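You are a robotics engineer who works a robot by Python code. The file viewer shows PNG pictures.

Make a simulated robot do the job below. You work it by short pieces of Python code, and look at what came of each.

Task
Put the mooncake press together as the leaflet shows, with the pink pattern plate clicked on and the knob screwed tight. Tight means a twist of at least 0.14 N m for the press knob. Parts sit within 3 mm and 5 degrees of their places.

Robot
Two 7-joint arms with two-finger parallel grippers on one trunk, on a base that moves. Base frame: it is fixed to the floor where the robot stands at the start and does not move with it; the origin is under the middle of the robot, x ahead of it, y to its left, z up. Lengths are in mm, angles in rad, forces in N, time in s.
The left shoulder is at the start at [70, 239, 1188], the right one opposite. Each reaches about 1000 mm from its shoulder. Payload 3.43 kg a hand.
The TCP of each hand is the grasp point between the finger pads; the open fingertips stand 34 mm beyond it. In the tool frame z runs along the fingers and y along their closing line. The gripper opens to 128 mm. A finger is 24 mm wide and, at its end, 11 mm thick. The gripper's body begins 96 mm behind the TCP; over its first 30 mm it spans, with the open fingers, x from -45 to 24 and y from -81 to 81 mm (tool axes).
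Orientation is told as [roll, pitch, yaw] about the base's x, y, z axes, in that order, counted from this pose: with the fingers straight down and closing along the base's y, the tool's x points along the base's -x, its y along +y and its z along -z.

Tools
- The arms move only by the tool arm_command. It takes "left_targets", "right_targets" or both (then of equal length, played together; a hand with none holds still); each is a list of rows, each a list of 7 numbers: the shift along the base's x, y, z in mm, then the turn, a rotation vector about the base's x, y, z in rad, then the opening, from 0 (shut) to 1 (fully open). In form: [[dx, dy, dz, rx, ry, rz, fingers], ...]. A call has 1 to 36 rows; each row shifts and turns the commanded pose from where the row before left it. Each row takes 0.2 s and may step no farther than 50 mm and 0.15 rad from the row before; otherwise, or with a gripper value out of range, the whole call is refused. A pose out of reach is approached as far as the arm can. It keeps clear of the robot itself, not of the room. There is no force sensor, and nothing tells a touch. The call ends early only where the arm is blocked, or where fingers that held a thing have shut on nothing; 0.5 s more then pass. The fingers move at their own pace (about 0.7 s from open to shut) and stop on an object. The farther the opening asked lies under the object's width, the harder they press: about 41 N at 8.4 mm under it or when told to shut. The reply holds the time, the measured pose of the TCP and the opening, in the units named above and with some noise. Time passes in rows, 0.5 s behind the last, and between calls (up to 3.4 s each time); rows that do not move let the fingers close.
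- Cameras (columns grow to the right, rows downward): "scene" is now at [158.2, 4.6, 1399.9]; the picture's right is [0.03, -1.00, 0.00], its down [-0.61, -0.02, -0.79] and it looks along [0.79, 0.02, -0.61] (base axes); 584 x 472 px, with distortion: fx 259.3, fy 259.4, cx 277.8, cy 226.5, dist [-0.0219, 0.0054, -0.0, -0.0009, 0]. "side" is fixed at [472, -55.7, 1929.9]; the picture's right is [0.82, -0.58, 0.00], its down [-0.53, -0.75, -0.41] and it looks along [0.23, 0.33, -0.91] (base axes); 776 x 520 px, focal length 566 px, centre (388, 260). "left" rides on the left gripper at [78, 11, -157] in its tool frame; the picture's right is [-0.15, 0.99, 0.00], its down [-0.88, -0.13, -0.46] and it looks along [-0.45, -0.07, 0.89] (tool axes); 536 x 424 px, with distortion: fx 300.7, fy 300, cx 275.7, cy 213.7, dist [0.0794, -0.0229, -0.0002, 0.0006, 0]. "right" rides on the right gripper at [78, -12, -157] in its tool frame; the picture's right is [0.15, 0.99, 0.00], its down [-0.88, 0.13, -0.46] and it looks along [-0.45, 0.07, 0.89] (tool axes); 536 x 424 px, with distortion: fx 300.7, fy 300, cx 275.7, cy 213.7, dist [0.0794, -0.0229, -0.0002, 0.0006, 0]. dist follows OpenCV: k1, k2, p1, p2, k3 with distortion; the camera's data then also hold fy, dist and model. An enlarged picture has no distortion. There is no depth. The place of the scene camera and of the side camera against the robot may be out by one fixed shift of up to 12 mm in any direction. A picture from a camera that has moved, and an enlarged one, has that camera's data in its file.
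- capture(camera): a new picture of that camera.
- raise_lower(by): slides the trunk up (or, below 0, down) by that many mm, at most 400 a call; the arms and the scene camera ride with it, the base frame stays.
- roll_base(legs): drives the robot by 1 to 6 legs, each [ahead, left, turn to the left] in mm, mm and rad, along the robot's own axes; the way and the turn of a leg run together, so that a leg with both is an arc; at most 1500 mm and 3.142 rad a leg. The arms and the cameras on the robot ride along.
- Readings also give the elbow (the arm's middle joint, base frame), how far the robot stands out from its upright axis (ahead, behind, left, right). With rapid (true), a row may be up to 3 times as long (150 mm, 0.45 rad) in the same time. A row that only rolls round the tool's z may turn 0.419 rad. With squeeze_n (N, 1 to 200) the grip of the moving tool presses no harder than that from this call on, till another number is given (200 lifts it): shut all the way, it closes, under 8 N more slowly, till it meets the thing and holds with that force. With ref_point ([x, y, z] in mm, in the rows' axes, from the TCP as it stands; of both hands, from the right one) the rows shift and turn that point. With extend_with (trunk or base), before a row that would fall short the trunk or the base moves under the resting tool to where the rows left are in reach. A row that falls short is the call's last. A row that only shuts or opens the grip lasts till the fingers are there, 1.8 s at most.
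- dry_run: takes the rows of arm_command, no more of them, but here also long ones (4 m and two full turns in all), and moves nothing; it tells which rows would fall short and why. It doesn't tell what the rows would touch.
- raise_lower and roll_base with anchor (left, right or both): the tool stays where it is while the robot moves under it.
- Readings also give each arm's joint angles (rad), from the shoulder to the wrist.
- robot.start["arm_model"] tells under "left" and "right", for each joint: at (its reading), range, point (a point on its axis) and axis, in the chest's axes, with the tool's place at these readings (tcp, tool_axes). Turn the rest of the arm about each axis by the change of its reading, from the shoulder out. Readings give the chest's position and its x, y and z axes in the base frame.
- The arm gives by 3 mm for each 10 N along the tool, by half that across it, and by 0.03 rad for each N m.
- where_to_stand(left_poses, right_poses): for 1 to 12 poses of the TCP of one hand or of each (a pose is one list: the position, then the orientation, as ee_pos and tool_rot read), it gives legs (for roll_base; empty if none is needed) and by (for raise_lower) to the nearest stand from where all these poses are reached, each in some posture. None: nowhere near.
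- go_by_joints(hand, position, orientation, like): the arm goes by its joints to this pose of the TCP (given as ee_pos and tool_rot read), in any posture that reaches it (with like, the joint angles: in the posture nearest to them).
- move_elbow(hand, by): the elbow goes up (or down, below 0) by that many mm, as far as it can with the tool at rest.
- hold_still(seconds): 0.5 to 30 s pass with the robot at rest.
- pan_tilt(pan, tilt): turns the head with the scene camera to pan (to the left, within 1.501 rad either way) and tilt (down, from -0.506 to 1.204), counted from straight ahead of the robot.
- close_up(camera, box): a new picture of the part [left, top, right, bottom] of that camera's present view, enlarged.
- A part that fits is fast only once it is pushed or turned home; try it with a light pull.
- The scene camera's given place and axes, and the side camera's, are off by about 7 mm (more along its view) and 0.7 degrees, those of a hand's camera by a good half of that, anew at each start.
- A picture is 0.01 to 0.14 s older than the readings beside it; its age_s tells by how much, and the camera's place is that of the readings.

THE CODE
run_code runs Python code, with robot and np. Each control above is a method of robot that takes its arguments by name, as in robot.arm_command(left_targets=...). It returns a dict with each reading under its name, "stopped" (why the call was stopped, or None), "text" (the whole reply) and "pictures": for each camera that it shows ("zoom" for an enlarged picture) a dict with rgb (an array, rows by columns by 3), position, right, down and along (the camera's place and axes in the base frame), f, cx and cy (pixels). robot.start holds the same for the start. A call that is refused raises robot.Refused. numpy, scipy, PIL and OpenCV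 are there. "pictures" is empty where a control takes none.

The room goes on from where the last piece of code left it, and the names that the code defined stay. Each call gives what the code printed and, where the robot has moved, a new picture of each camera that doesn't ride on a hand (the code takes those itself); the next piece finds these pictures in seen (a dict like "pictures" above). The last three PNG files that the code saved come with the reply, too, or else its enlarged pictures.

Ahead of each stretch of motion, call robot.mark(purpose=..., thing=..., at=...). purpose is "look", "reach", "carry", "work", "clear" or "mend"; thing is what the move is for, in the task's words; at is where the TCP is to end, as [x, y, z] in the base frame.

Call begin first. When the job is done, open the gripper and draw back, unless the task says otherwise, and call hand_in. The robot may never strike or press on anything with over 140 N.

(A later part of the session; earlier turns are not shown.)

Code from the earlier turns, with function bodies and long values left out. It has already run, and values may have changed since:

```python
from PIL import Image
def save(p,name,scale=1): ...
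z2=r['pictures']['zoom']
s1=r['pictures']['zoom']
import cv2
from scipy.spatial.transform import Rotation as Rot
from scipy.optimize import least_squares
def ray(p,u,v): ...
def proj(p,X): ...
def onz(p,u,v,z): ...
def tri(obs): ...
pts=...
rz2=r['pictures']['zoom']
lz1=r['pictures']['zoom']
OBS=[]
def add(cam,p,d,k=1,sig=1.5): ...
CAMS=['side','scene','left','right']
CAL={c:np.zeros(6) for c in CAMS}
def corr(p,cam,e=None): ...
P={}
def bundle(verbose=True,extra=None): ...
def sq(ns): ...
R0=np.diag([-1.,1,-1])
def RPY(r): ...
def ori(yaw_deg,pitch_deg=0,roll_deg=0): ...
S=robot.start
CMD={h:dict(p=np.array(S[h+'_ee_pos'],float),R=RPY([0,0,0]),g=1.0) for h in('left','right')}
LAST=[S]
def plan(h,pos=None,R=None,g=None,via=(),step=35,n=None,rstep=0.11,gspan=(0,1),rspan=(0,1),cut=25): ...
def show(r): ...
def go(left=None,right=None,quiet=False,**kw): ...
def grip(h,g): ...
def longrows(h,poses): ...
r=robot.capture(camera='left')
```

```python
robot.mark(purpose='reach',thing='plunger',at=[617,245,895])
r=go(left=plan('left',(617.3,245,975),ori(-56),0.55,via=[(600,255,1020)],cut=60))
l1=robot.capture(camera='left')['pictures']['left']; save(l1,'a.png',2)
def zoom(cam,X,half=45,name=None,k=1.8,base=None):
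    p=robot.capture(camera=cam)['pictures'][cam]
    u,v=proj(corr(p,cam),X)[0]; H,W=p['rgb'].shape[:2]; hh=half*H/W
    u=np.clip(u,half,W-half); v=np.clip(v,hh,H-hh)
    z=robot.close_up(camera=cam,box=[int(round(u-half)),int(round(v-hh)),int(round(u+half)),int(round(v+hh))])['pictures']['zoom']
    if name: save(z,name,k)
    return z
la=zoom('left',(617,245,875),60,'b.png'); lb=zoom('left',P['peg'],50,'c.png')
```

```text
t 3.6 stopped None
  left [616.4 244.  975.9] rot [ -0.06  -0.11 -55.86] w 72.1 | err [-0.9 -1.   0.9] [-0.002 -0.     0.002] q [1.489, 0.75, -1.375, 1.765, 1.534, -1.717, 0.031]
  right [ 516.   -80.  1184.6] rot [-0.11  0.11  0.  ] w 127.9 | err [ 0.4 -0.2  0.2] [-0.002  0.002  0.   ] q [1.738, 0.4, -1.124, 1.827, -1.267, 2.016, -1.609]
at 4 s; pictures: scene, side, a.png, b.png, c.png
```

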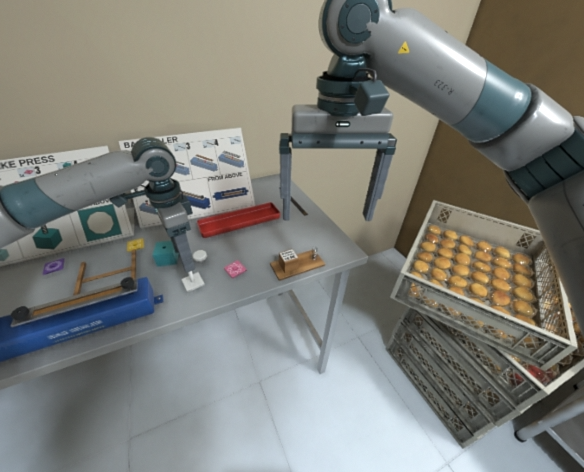

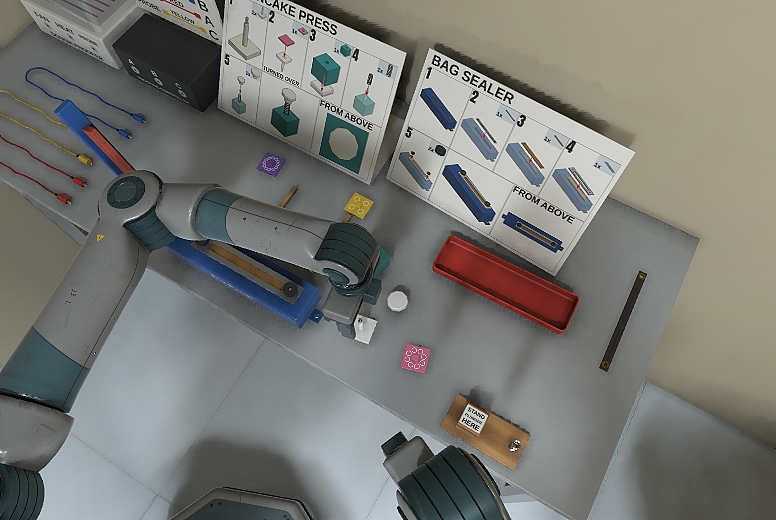

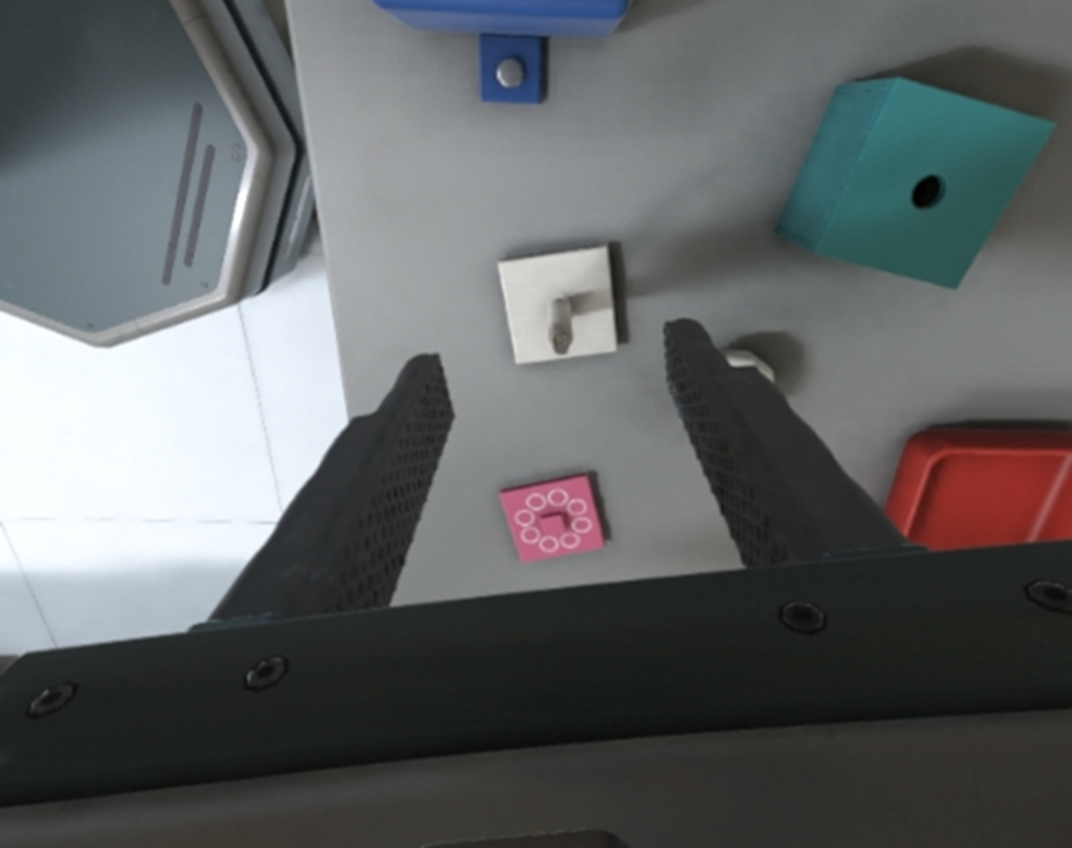

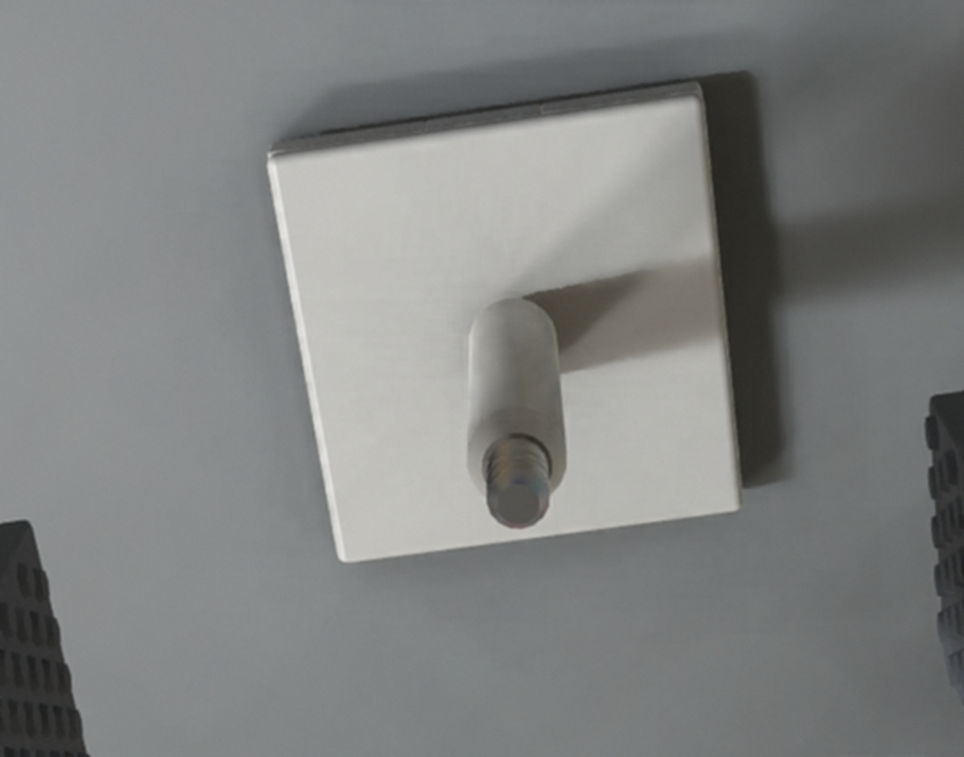

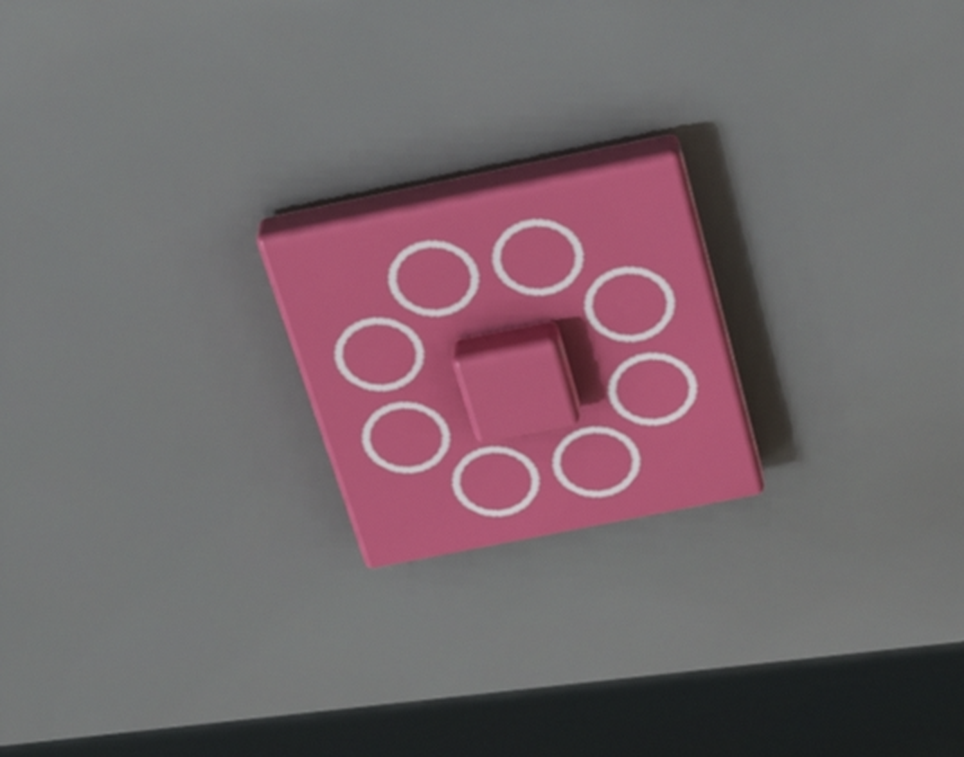

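```python
for p in (l1,la,lb): print(p['position'],p['right'],p['along'],p['f'])
add('left',la,{'plD':(266,157),'plA':(702,94),'plB':(741,511),'plC':(340,563),'tip':(518,502)},1.8,2)
add('left',lb,{'pinkD':(257,236),'pinkA':(683,149),'pinkB':(764,492),'pinkC':(368,569),'peg':(518,392)},1.8,2)
add('left',l1,{'hD':(897,78),'hA':(1055,123),'hB':(957,289),'hC':(814,252),'hole':(928,191)},2,0.7)
bundle()
for s in (['pinkA','pinkB','pinkC','pinkD'],['plA','plB','plC','plD'],['hA','hB','hC','hD'],['lab1','lab2','lab3','lab4']): sq(s)
def tool(r,h): return np.array(r[h+'_ee_pos'],float), RPY(r[h+'_tool_rot']).as_matrix()@R0
def overlay(p,cam,lines,name,k=2,col=(255,0,0)):
    im=cv2.resize(p['rgb'],None,fx=k,fy=k,interpolation=cv2.INTER_CUBIC).copy()
    q=corr(p,cam) if cam else p
    for L in lines:
        uv=(proj(q,L)+.5)*k-.5
        if len(uv)==1: cv2.drawMarker(im,tuple(int(round(a)) for a in uv[0]),col,cv2.MARKER_CROSS,12,1)
        else: cv2.polylines(im,[np.round(uv*16).astype(np.int32)],False,col,1,cv2.LINE_AA,4)
    Image.fromarray(im).save(name)
def fingers(r,h,w=None):
    t,M=tool(r,h); w=r[h+'_width'] if w is None else w; out=[]
    for s in(-1,1):
        out.append([t+M@np.array(v) for v in[(12,s*w/2,-20),(12,s*w/2,34),(-12,s*w/2,34),(-12,s*w/2,-20)]])
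        out.append([t+M@np.array(v) for v in[(12,s*w/2,34),(12,s*(w/2+11),34)]])
    return out
lc=zoom('left',tool(r,'left')[0]+[0,0,-34],100)
overlay(lc,'left',fingers(r,'left'),'a.png')
sc=zoom('scene',(617,245,915),50); overlay(sc,'scene',fingers(r,'left'),'b.png')
rc=zoom('right',(617,245,915),50); overlay(rc,'right',fingers(r,'left'),'c.png')
```

```text
[ 582.   315.1 1134.4] [0.901 0.434 0.   ] [ 0.198 -0.41  -0.891] 300.7
[ 582.   315.1 1134.4] [0.901 0.434 0.   ] [ 0.198 -0.41  -0.891] 1342.3
[ 582.   315.1 1134.4] [0.901 0.434 0.   ] [ 0.198 -0.41  -0.891] 1611.0
side [2.832 2.206 6.75 ] [ 0.02  -0.166  0.302]
scene [  6.436  -4.766 -12.453] [-0.032  0.281  0.492]
left [-2.025  3.289  4.237] [-0.197 -0.119 -0.458]
right [-0.019  1.636 -0.716] [-0.26  -0.218 -0.12 ]
b1 [691.4  33.5 863.6]
b3 [ 689.1 -128.4  864.3]
b4 [628.3   5.4 864.7]
hA [730.5 375.7 903.2]
hB [742.3 321.7 902.9]
hC [687.6 310.6 901.9]
hD [676.7 364.9 902.2]
hole [709.3 343.3 902.8]
knob [703.9 241.7 879.2]
lab1 [685.7   4.4 909.1]
lab2 [702.2 -31.  908.2]
lab3 [669.7 -45.6 908.3]
lab4 [653.8  -9.7 907.9]
peg [668.4 132.8 866. ]
pinkA [672.2 166.1 859.7]
pinkB [702.1 129.6 861.3]
pinkC [665.1  99.4 861.9]
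pinkD [634.7 135.6 860.7]
plA [624.5 274.6 863.2]
plB [651.2 235.1 863.3]
plC [611.9 208.3 862.9]
plD [585.  247.9 862.8]
spr_bot [713.9 -96.9 862.8]
spr_top [711.4 -96.8 904.9]
tip [618.2 241.5 917.5]
rms 0.3453623200755846
pinkA centre [668.5 132.7 860.9] sides [47.2 47.8 47.3 48.3] ang [39.3 39.2 39.9 39.2]
plA centre [618.2 241.5 863.1] sides [47.7 47.5 47.9 47.7] ang [34.  34.3 34.2 34.1]
hA centre [709.3 343.2 902.6] sides [55.2 55.8 55.4 54.9] ang [12.3 11.4 11.3 11.3]
lab1 centre [677.9 -20.5 908.4] sides [39.1 35.6 39.3 34.9] ang [24.8 24.2 23.9 23.9]
at 4 s; pictures: a.png, b.png, c.png
```

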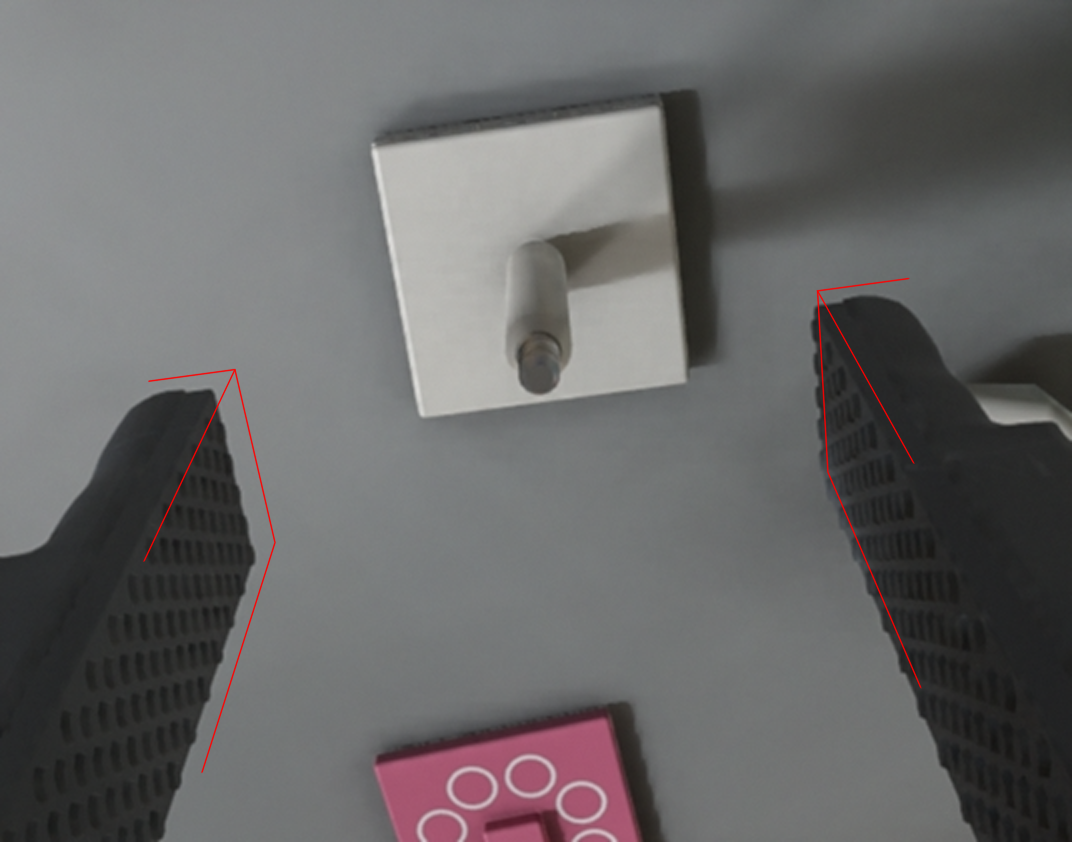

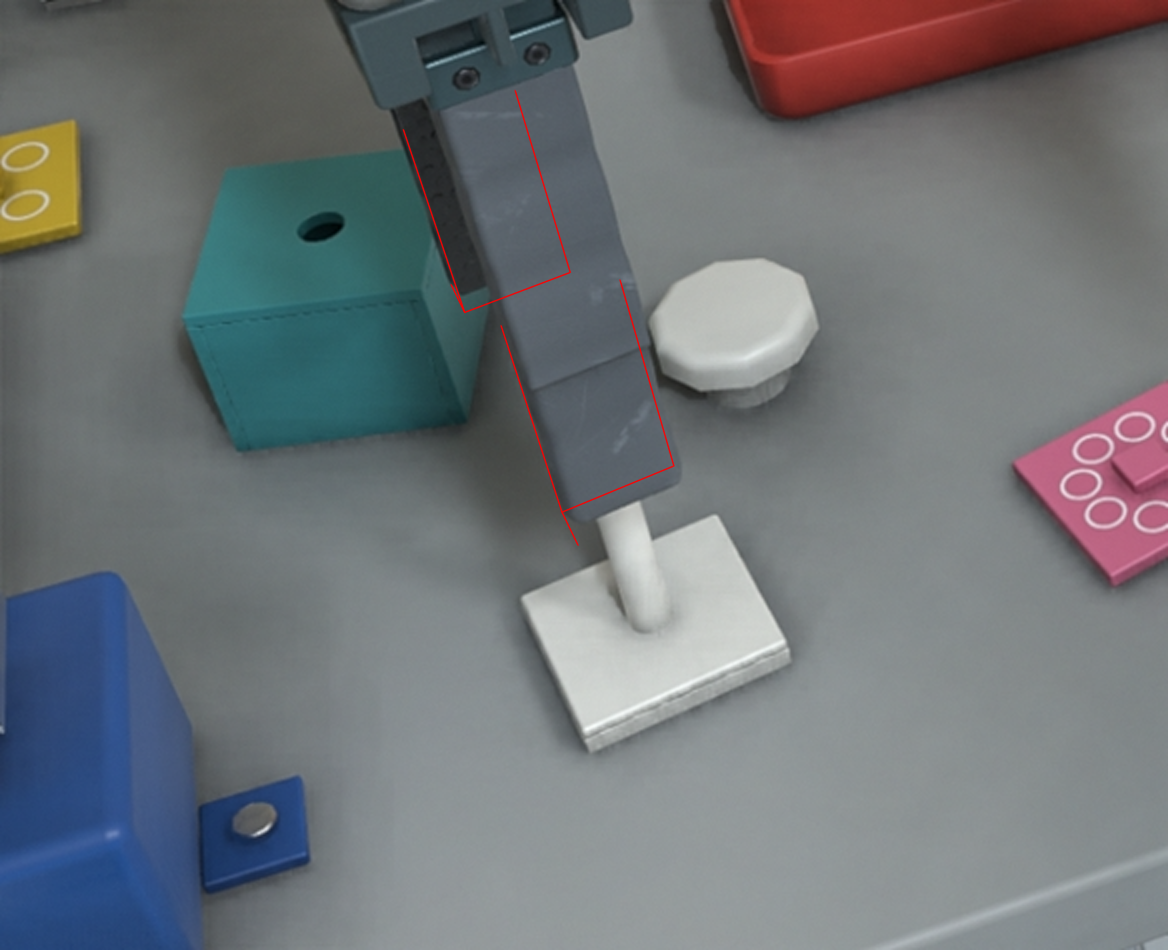

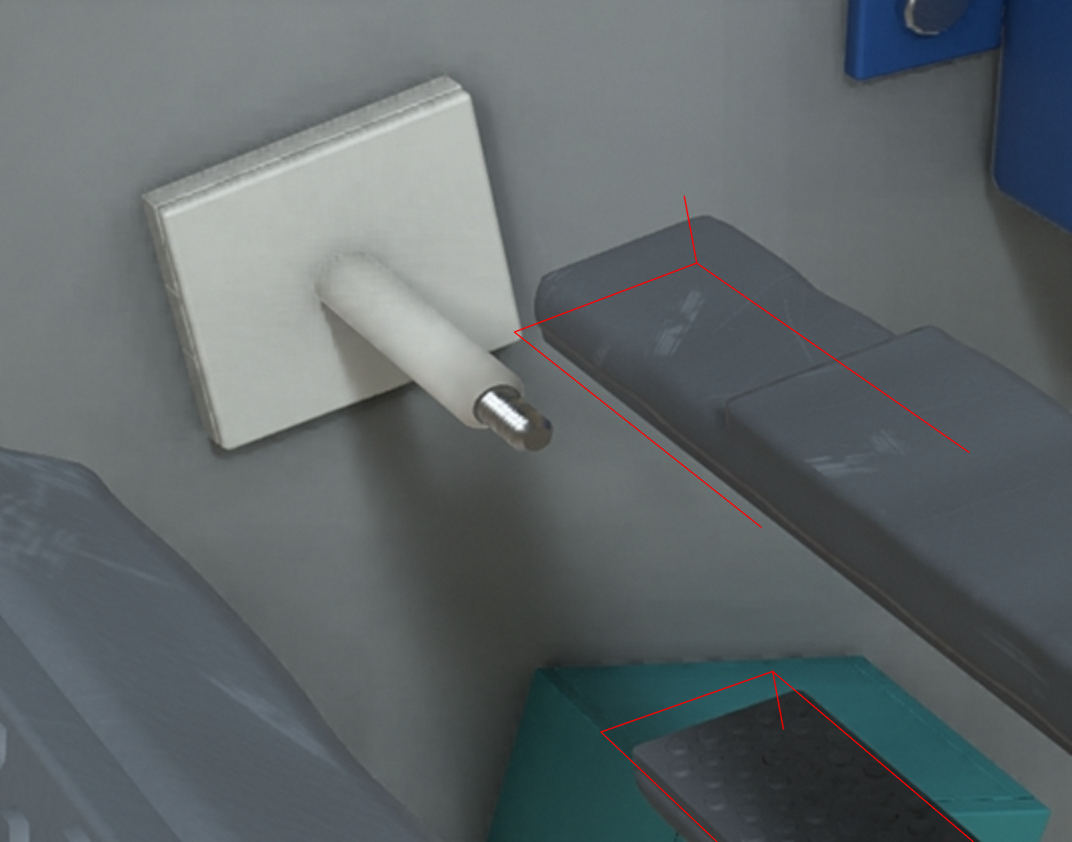

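```python
from scipy.sparse import lil_matrix
TOBS=[] # tool-attached: (cam,pic,name,u,v,sig,t,M)
TP={}; TPRIOR={}
def addt(cam,p,d,r,h,k=1,sig=1.5):
    t,M=tool(r,h)
    for n,(u,v) in d.items(): TOBS.append((cam,p,n,(u+.5)/k-.5,(v+.5)/k-.5,sig,t,M))
w=r['left_width']/2
for n,v in {'Lmn':(12,-w,34),'Lmf':(-12,-w,34),'Lpn':(12,w,34),'Lpf':(-12,w,34)}.items(): TP[n]=np.array(v,float)
r1=r
addt('left',lc,{'Lmn':(213,390),'Lmf':(254,557),'Lpn':(817,304),'Lpf':(826,472)},r1,'left',2,1.5)
addt('right',rc,{'Lpn':(798,690),'Lpf':(632,748)},r1,'left',2,2)
addt('scene',sc,{'Lpn':(464,295)},r1,'left',2,2)
add('right',rc,{'plB':(221,451),'plC':(160,209),'plD':(470,91),'tip':(538,434)},2)
add('scene',sc,{'plA':(521,597),'plB':(716,515),'plC':(786,644),'plD':(585,735),'hA':(229,169),'hD':(185,317),'hC':(421,293),'hole':(321,226),'knob':(736,311),'pinkA':(1013,463),'pinkD':(1114,577)},2)
def extra(E,Q,T):
    o=[]
    a,b,c,d=T['Lmn'],T['Lmf'],T['Lpn'],T['Lpf']
    o+=[(a[0]+b[0])/.3,(c[0]+d[0])/.3,(a[0]-c[0])/.2,(a[1]+c[1])/.2,(b[1]+d[1])/.2,(a[1]-b[1])/.2,(a[2]-b[2])/.2,(a[2]-c[2])/.2,(a[2]-d[2])/.2,(a[2]-34)/1.5,(c[1]-36.05)/.7,(a[0]-12)/.7]
    for grp in FLAT:
        g=[Q[n][2] for n in grp if n in Q]; o+=list((np.array(g)-np.mean(g))/.15)
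    return o
FLAT=[['pinkA','pinkB','pinkC','pinkD'],['plA','plB','plC','plD'],['hA','hB','hC','hD','hole'],['lab1','lab2','lab3','lab4'],['b1','b3','b4']]
NUI={}
def key(cam,p): return (cam,)+tuple(np.round(p['position'],1))+tuple(np.round(p['along'],4))
def bundle(verbose=True):
    names=sorted({o[2] for o in OBS}); names=[n for n in names if sum(o[2]==n for o in OBS)>1]
    for n in names:
        if n not in P: P[n]=tri([(corr(o[1],o[0]),o[3],o[4]) for o in OBS if o[2]==n])[0]
    tn=sorted(TP)
    groups={}
    for o in OBS+TOBS:
        if o[2] in names or o[2] in tn: groups.setdefault(id(o[1]),[]).append(o)
    keys=sorted({key(g[0][0],g[0][1]) for g in groups.values()})
    x0=np.concatenate([CAL[c] for c in CAMS]+[NUI.get(k,np.zeros(6)) for k in keys]+[P[n] for n in names]+[TP[n] for n in tn])
    b=24+6*len(keys); b2=b+3*len(names)
    def unpack(x): return ({c:x[6*i:6*i+6] for i,c in enumerate(CAMS)},{k:x[24+6*i:30+6*i] for i,k in enumerate(keys)},{n:x[b+3*i:b+3+3*i] for i,n in enumerate(names)},{n:x[b2+3*i:b2+3+3*i] for i,n in enumerate(tn)})
    G=[(g,key(g[0][0],g[0][1]),np.array([o[3:5] for o in g]),np.array([[o[5]] for o in g])) for g in groups.values()]
    def res(x):
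        E,N,Q,T=unpack(x); out=[]
        for g,kk,uv,sg in G:
            q=corr(g[0][1],g[0][0],E[g[0][0]]+N[kk])
            out.append(((proj(q,[Q[o[2]] if len(o)==6 else o[6]+o[7]@T[o[2]] for o in g])-uv)/sg).ravel())
        for c in CAMS:
            s=(8,0.009) if c in('side','scene') else (2.5,0.005)
            out.append(E[c][:3]/s[0]); out.append(E[c][3:]/s[1])
        for k in keys: out.append(N[k][:3]/.35); out.append(N[k][3:]/.0012)
        out.append(np.array(extra(E,Q,T)))
        return np.concatenate(out)
    s=least_squares(res,x0,x_scale=np.concatenate([np.tile([1,1,1,.002,.002,.002],4+len(keys)),np.ones(3*len(names)+3*len(tn))]),loss='soft_l1',f_scale=2,max_nfev=15)
    E,N,Q,T=unpack(s.x); CAL.update(E);NUI.update(N);P.update(Q);TP.update(T)
    for c in CAMS: print(c,CAL[c][:3],np.degrees(CAL[c][3:]))
    if verbose:
        print({n:P[n].round(1).tolist() for n in names}); print({n:TP[n].round(1).tolist() for n in tn})
    rr=res(s.x);i=0
    for g in groups.values():
        for o in g:
            if np.hypot(*rr[i:i+2])>2: print('res',o[0],o[2],rr[i:i+2])
            i+=2
    print('rms',np.sqrt((rr[:i]**2).mean()))
bundle()
for s in FLAT[:4]: sq(s[:4])
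```

```text
side [2.775 1.88  4.98 ] [-0.005 -0.082  0.469]
scene [  5.039  -3.742 -13.222] [-0.134  0.461  0.527]
left [-0.438  2.245  6.482] [-0.106 -0.176 -0.318]
right [-0.3    0.331  0.533] [-0.227 -0.36   0.002]
{'b1': [692.1, 32.4, 859.8], 'b3': [689.7, -130.3, 859.8], 'b4': [629.1, 4.5, 859.8], 'hA': [733.7, 377.0, 897.8], 'hB': [745.1, 322.4, 897.8], 'hC': [689.4, 311.3, 897.8], 'hD': [678.9, 366.0, 897.8], 'hole': [711.9, 344.4, 897.8], 'knob': [705.6, 241.4, 875.7], 'lab1': [687.0, 3.4, 904.3], 'lab2': [702.9, -32.4, 904.3], 'lab3': [670.4, -46.9, 904.3], 'lab4': [654.3, -10.8, 904.3], 'peg': [669.6, 132.5, 861.2], 'pinkA': [673.1, 166.5, 856.1], 'pinkB': [703.7, 129.1, 856.2], 'pinkC': [666.6, 98.5, 856.2], 'pinkD': [635.8, 135.5, 856.1], 'plA': [626.0, 275.4, 858.1], 'plB': [652.9, 235.4, 858.1], 'plC': [612.9, 208.6, 858.0], 'plD': [586.0, 248.6, 858.1], 'spr_bot': [714.6, -98.7, 858.5], 'spr_top': [712.1, -98.6, 900.8], 'tip': [619.3, 242.1, 913.6]}
{'Lmf': [-11.5, -36.8, 33.0], 'Lmn': [11.4, -36.8, 33.0], 'Lpf': [-11.2, 36.8, 33.1], 'Lpn': [11.3, 36.8, 33.0]}
rms 0.44257042362243315
pinkA centre [669.8 132.4 856.1] sides [48.3 48.1 48.1 48.5] ang [39.3 39.4 39.8 39.7]
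plA centre [619.5 242.  858.1] sides [48.2 48.2 48.3 48.2] ang [33.9 33.9 34.  33.8]
hA centre [711.7 344.2 897.8] sides [55.8 56.8 55.8 55.9] ang [11.8 11.3 10.8 11.4]
lab1 centre [678.6 -21.7 904.3] sides [39.2 35.7 39.5 35.6] ang [24.1 24.  24.  23.5]
at 4 s; pictures: none, as the robot has not moved
```

```python
r=go(left=plan('left',(620.3,242.9,893.5),ori(-56.2),0.2,via=[(620.3,242.9,950)],step=25))
def square(c,s,yaw,z=None):
    c=np.array(c,float).copy()
    if z is not None: c=np.r_[c[:2],z]
    a=np.radians(yaw); e1=np.array([np.cos(a),np.sin(a),0]);e2=np.array([-np.sin(a),np.cos(a),0])
    return [c+s/2*(i*e1+j*e2) for i,j in[(1,1),(1,-1),(-1,-1),(-1,1),(1,1)]]
r2=r
la2=zoom('left',(619.5,242,865),65); overlay(la2,'left',[square((619.5,242,858.1),48.2,33.9)]+fingers(r,'left'),'a.png'); save(la2,'b.png',2)
sc2=zoom('scene',(619.5,242,865),48); overlay(sc2,'scene',[square((619.5,242,858.1),48.2,33.9)]+fingers(r,'left'),'c.png')
```

```text
t 5.1 stopped None
  left [620.3 243.7 894.9] rot [ -0.4    0.11 -56.44] w 25.8 | err [0.  0.8 1.4] [-0.002  0.007 -0.004] q [1.365, 0.74, -1.412, 1.737, 1.424, -1.614, -0.002]
  right [ 516.   -80.  1184.6] rot [-0.11  0.11  0.  ] w 127.9 | err [ 0.4 -0.2  0.2] [-0.002  0.002  0.   ] q [1.738, 0.4, -1.124, 1.827, -1.267, 2.016, -1.609]
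at 5 s; pictures: scene, side, a.png, b.png, c.png
```

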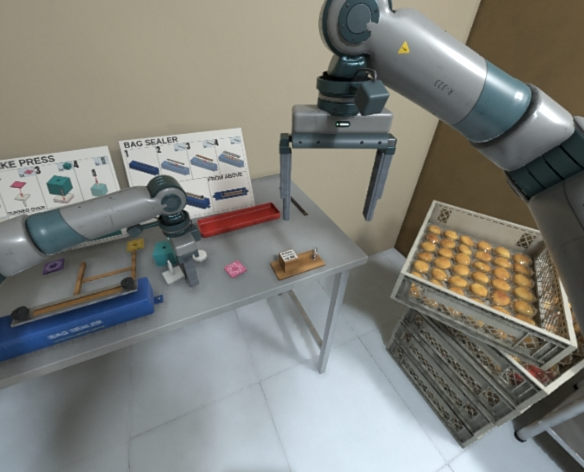

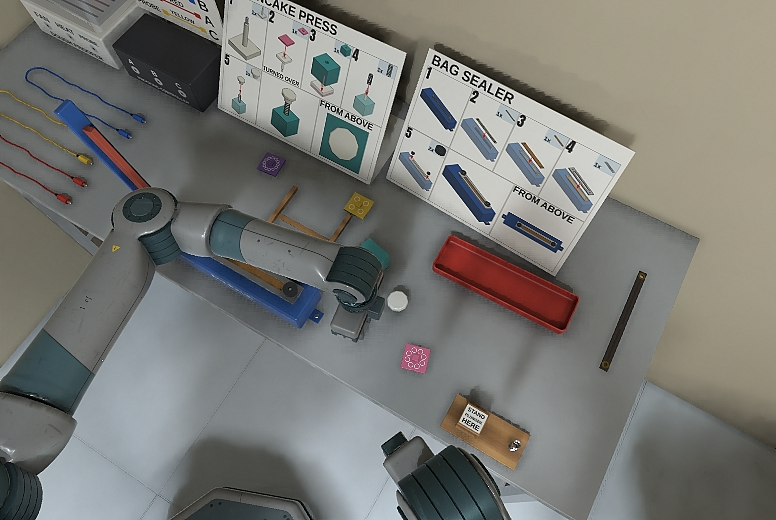

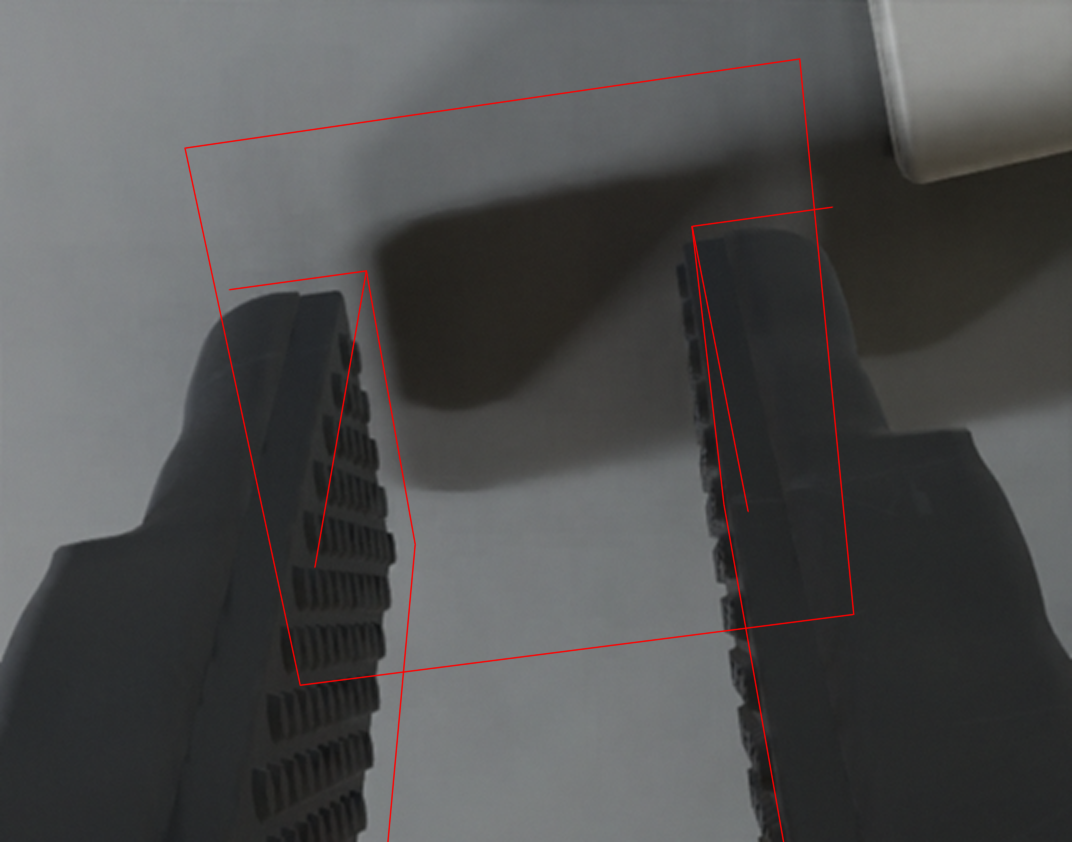

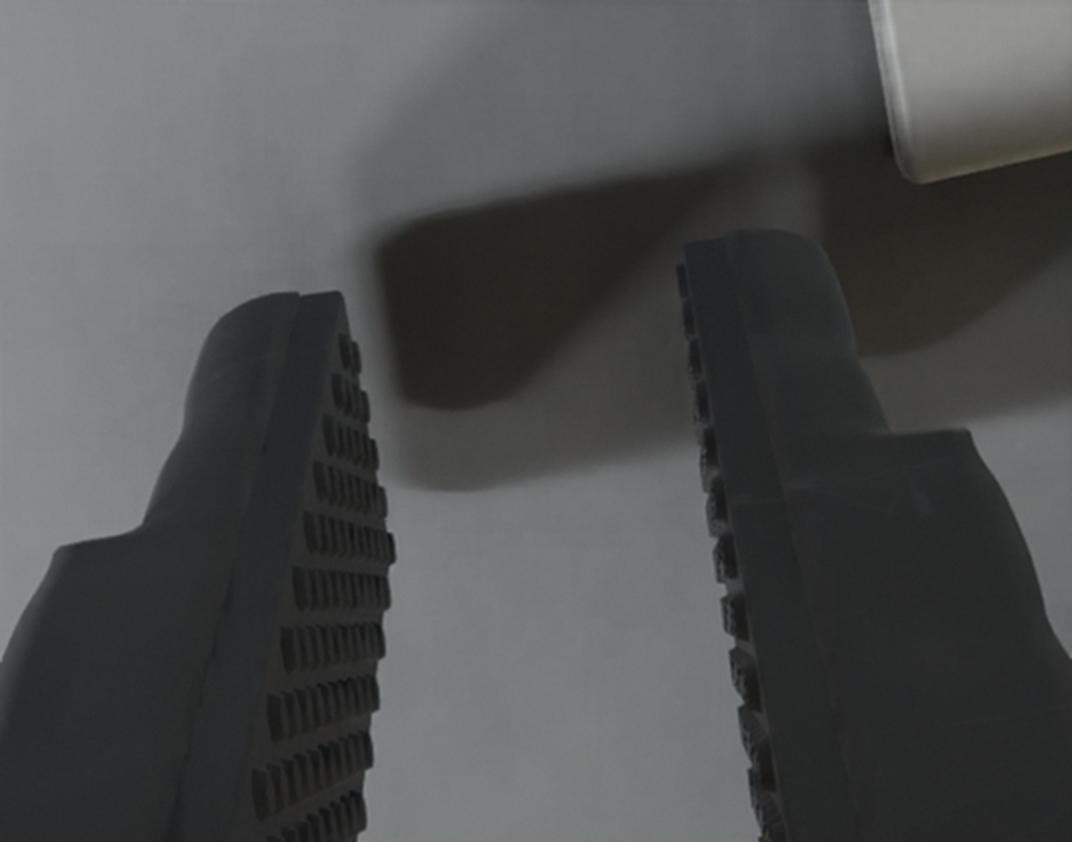

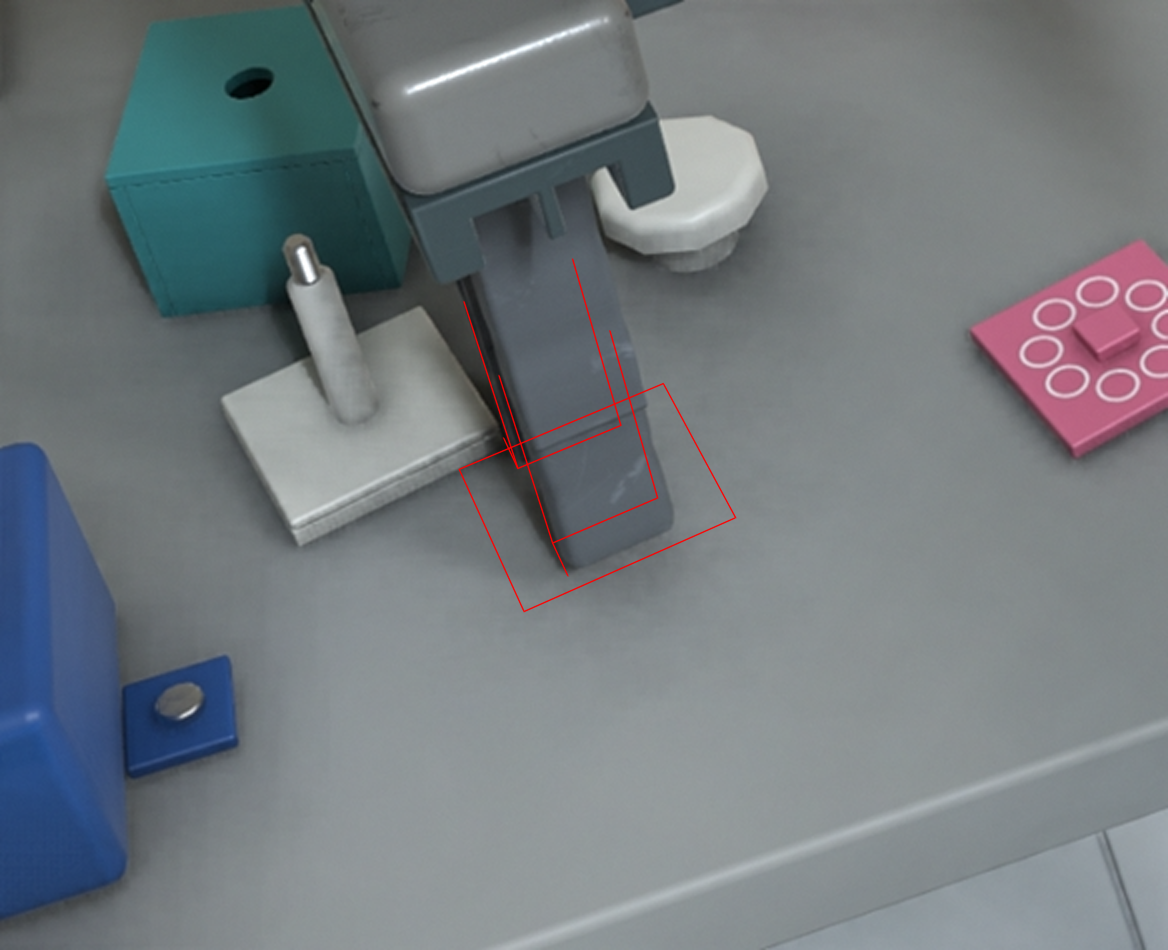

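```python
print(r['text'])
l2=robot.capture(camera='left')['pictures']['left']; save(l2,'a.png',2)
lb2=zoom('left',(635,305,875),75,'b.png',2)
rc2=zoom('right',(630,290,875),55,'c.png',2)
q=corr(sc2,'scene')
for u,v in[(222,399),(420,307),(497,428),(295,527)]: print(onz(q,u/2,v/2,858.1))
print(onz(q,298/2,243/2,913.6), onz(q,249/2,82/2,897.8))
```

```text
time: 5.1
left_ee_pos: [620.3, 243.7, 894.9]
left_tool_rot: [-0.007, 0.002, -0.985]
left_width: 25.8
left_joint angles: [1.365, 0.74, -1.412, 1.737, 1.424, -1.614, -0.002]
left_elbow: [401.6, 503.4, 1124.8]
right_ee_pos: [516.0, -80.0, 1184.6]
right_tool_rot: [-0.002, 0.002, 0.0]
right_width: 127.9
right_joint angles: [1.738, 0.4, -1.124, 1.827, -1.267, 2.016, -1.609]
right_elbow: [467.2, -381.5, 1268.5]
left joints allow a turn about the tool's z of: [2.967, -2.967]
trunk travel left (down, up): [-668.0, 272.0]
robot x, y, heading: [-0.9, 2.1, 0.003]
stands out: [688.0, 299.0, 583.0, 455.0]
chest position: [5.1, 0.0, 1187.5]
chest axes: [[1.0, 0.0, -0.0045], [0.0, 1.0, -0.0007], [0.0045, 0.0007, 1.0]]
head pan, tilt: [0.03, 0.649]
[646.173 337.549 858.1  ]
[676.333 300.571 858.1  ]
[638.282 270.227 858.1  ]
[608.419 306.845 858.1  ]
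[642.61  303.781 913.6  ] [712.754 344.894 897.8  ]
at 5 s; pictures: a.png, b.png, c.png
```

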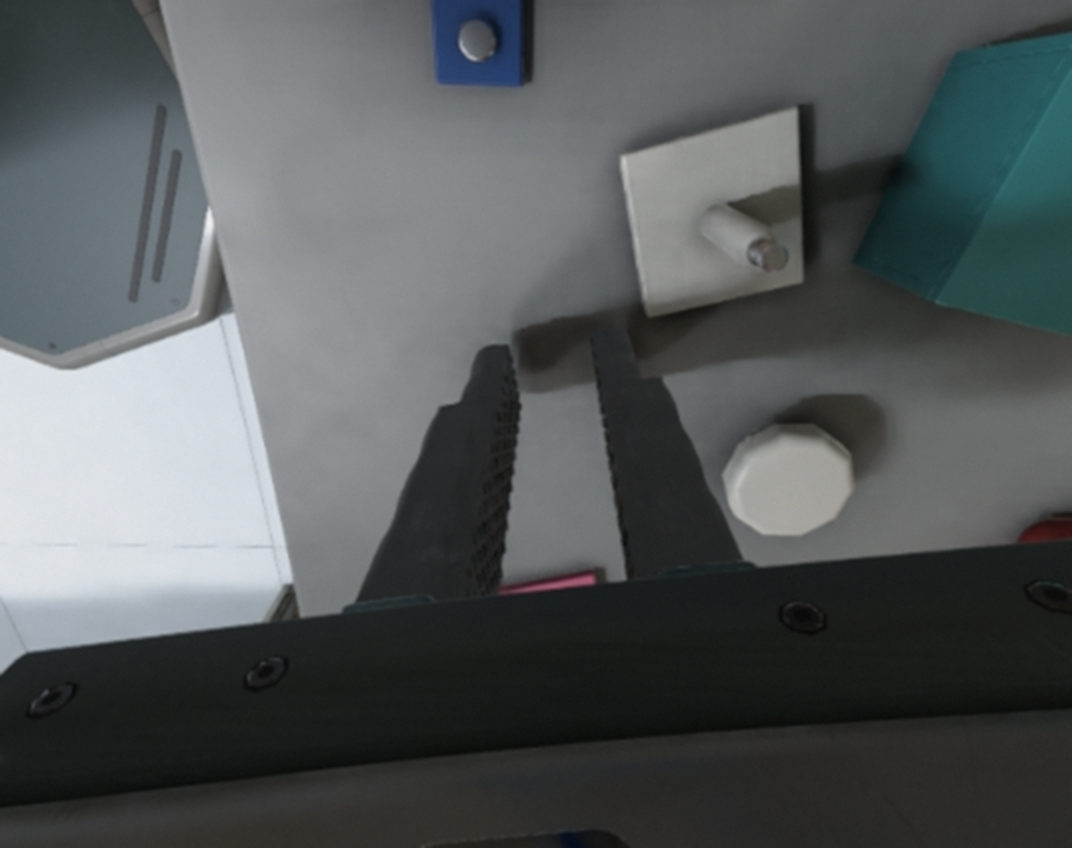

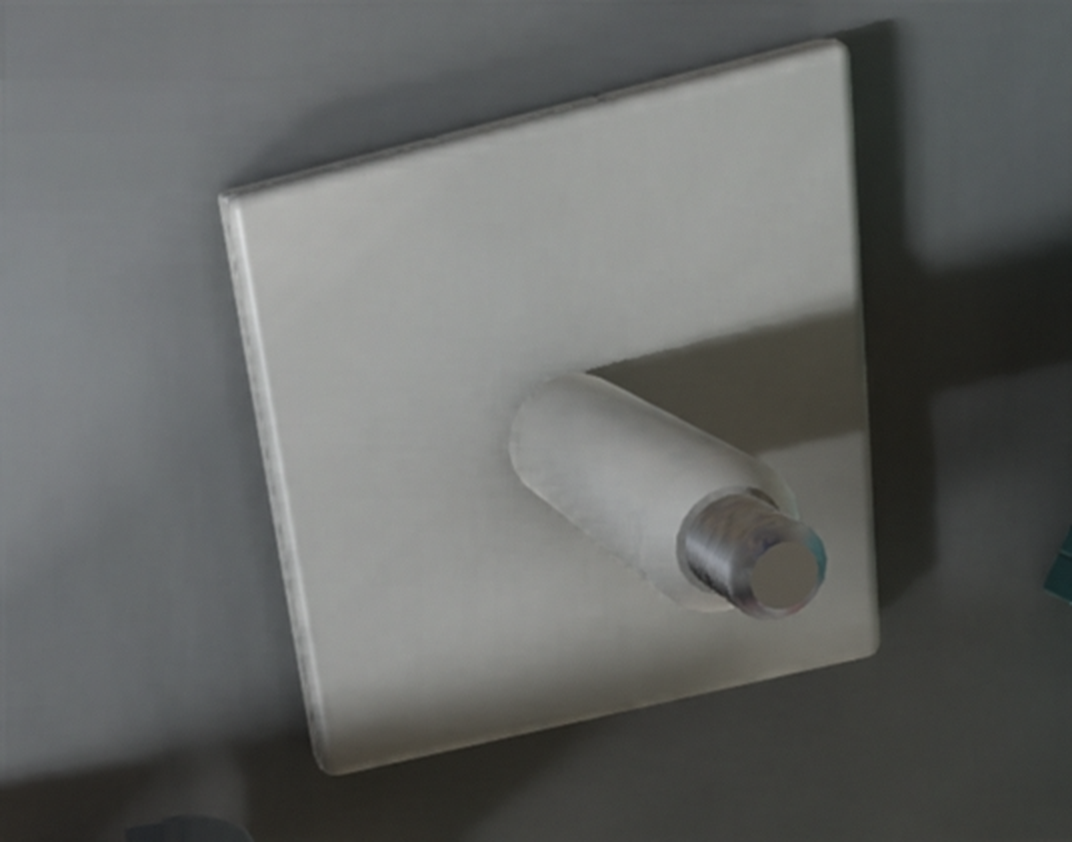

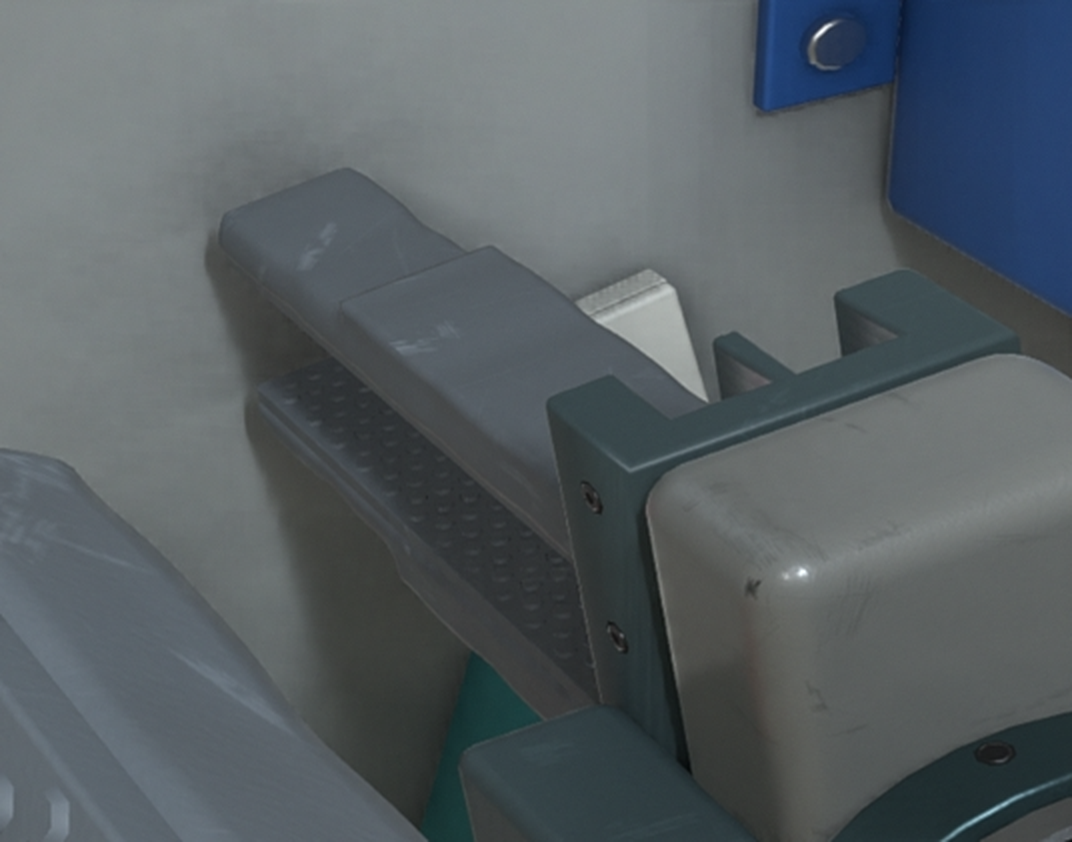

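```python
add('left',lb2,{'p2D':(230,198),'p2A':(847,38),'p2B':(880,654),'p2C':(324,778),'tip2':(784,574)},2,2.5)
add('scene',sc2,{'p2A':(221,399),'p2B':(420,306),'p2C':(497,428),'p2D':(295,527),'tip2':(298,243),'hole':(249,82),'hA':(150,22),'hD':(106,176),'hC':(353,150),'pinkA':(970,328),'pinkB':(1143,239),'pinkD':(1076,449)},2)
add('left',l2,{'knob':(790,483),'hC':(937,303)},2,.7)
FLAT.append(['p2A','p2B','p2C','p2D'])
bundle(False)
for s in FLAT[:4]+FLAT[5:]: sq(s[:4])
print(P['tip2'],P['knob'])
c2=np.mean([P[n] for n in FLAT[5]],0)
robot.mark(purpose='mend',thing='plunger',at=[float(c2[0]),float(c2[1]),894])
r=go(left=plan('left',(c2[0],c2[1],960),ori(-51.2),0.22,via=[(620.3,242.9,968)],step=25,cut=30))
la3=zoom('left',c2+[0,0,15],75); overlay(la3,'left',[square(c2,48.2,38.8)]+fingers(r,'left'),'a.png')
```

```text
side [2.63  1.975 4.435] [ 0.005 -0.071  0.481]
scene [  4.911  -5.073 -13.25 ] [-0.263  0.481  0.539]
left [-0.516  2.478  6.442] [-0.066 -0.15  -0.312]
right [-0.456  0.267  0.441] [-0.214 -0.356  0.023]
res scene knob [-0.78   2.321]
rms 0.45921762284004913
pinkA centre [669.8 132.4 855.7] sides [48.4 48.1 48.1 48.6] ang [39.3 39.4 39.9 39.7]
plA centre [619.5 242.1 857.8] sides [48.2 48.2 48.3 48.2] ang [33.9 33.8 34.  33.8]
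hA centre [711.9 344.3 897.6] sides [55.9 56.9 55.9 55.9] ang [11.8 11.4 10.8 11.4]
lab1 centre [678.7 -21.8 903.9] sides [39.2 35.7 39.6 35.6] ang [24.  24.  23.9 23.5]
p2A centre [642.6 304.  857.4] sides [48.5 48.6 48.1 48.1] ang [39.  38.6 38.5 39.1]
[642.807 304.267 912.68 ] [707.057 242.852 872.057]
t 7.2 stopped None
  left [643.2 304.3 961.6] rot [ -0.17  -0.17 -51.34] w 29.0 | err [0.6 0.3 1.6] [-0.004  0.001 -0.002] q [1.463, 0.81, -1.37, 1.648, 1.504, -1.695, -0.072]
  right [ 516.   -79.9 1184.5] rot [-0.11  0.11  0.  ] w 127.9 | err [ 0.4 -0.1  0.1] [-0.002  0.002  0.   ] q [1.74, 0.4, -1.124, 1.826, -1.267, 2.018, -1.611]
at 7 s; pictures: scene, side, a.png
```

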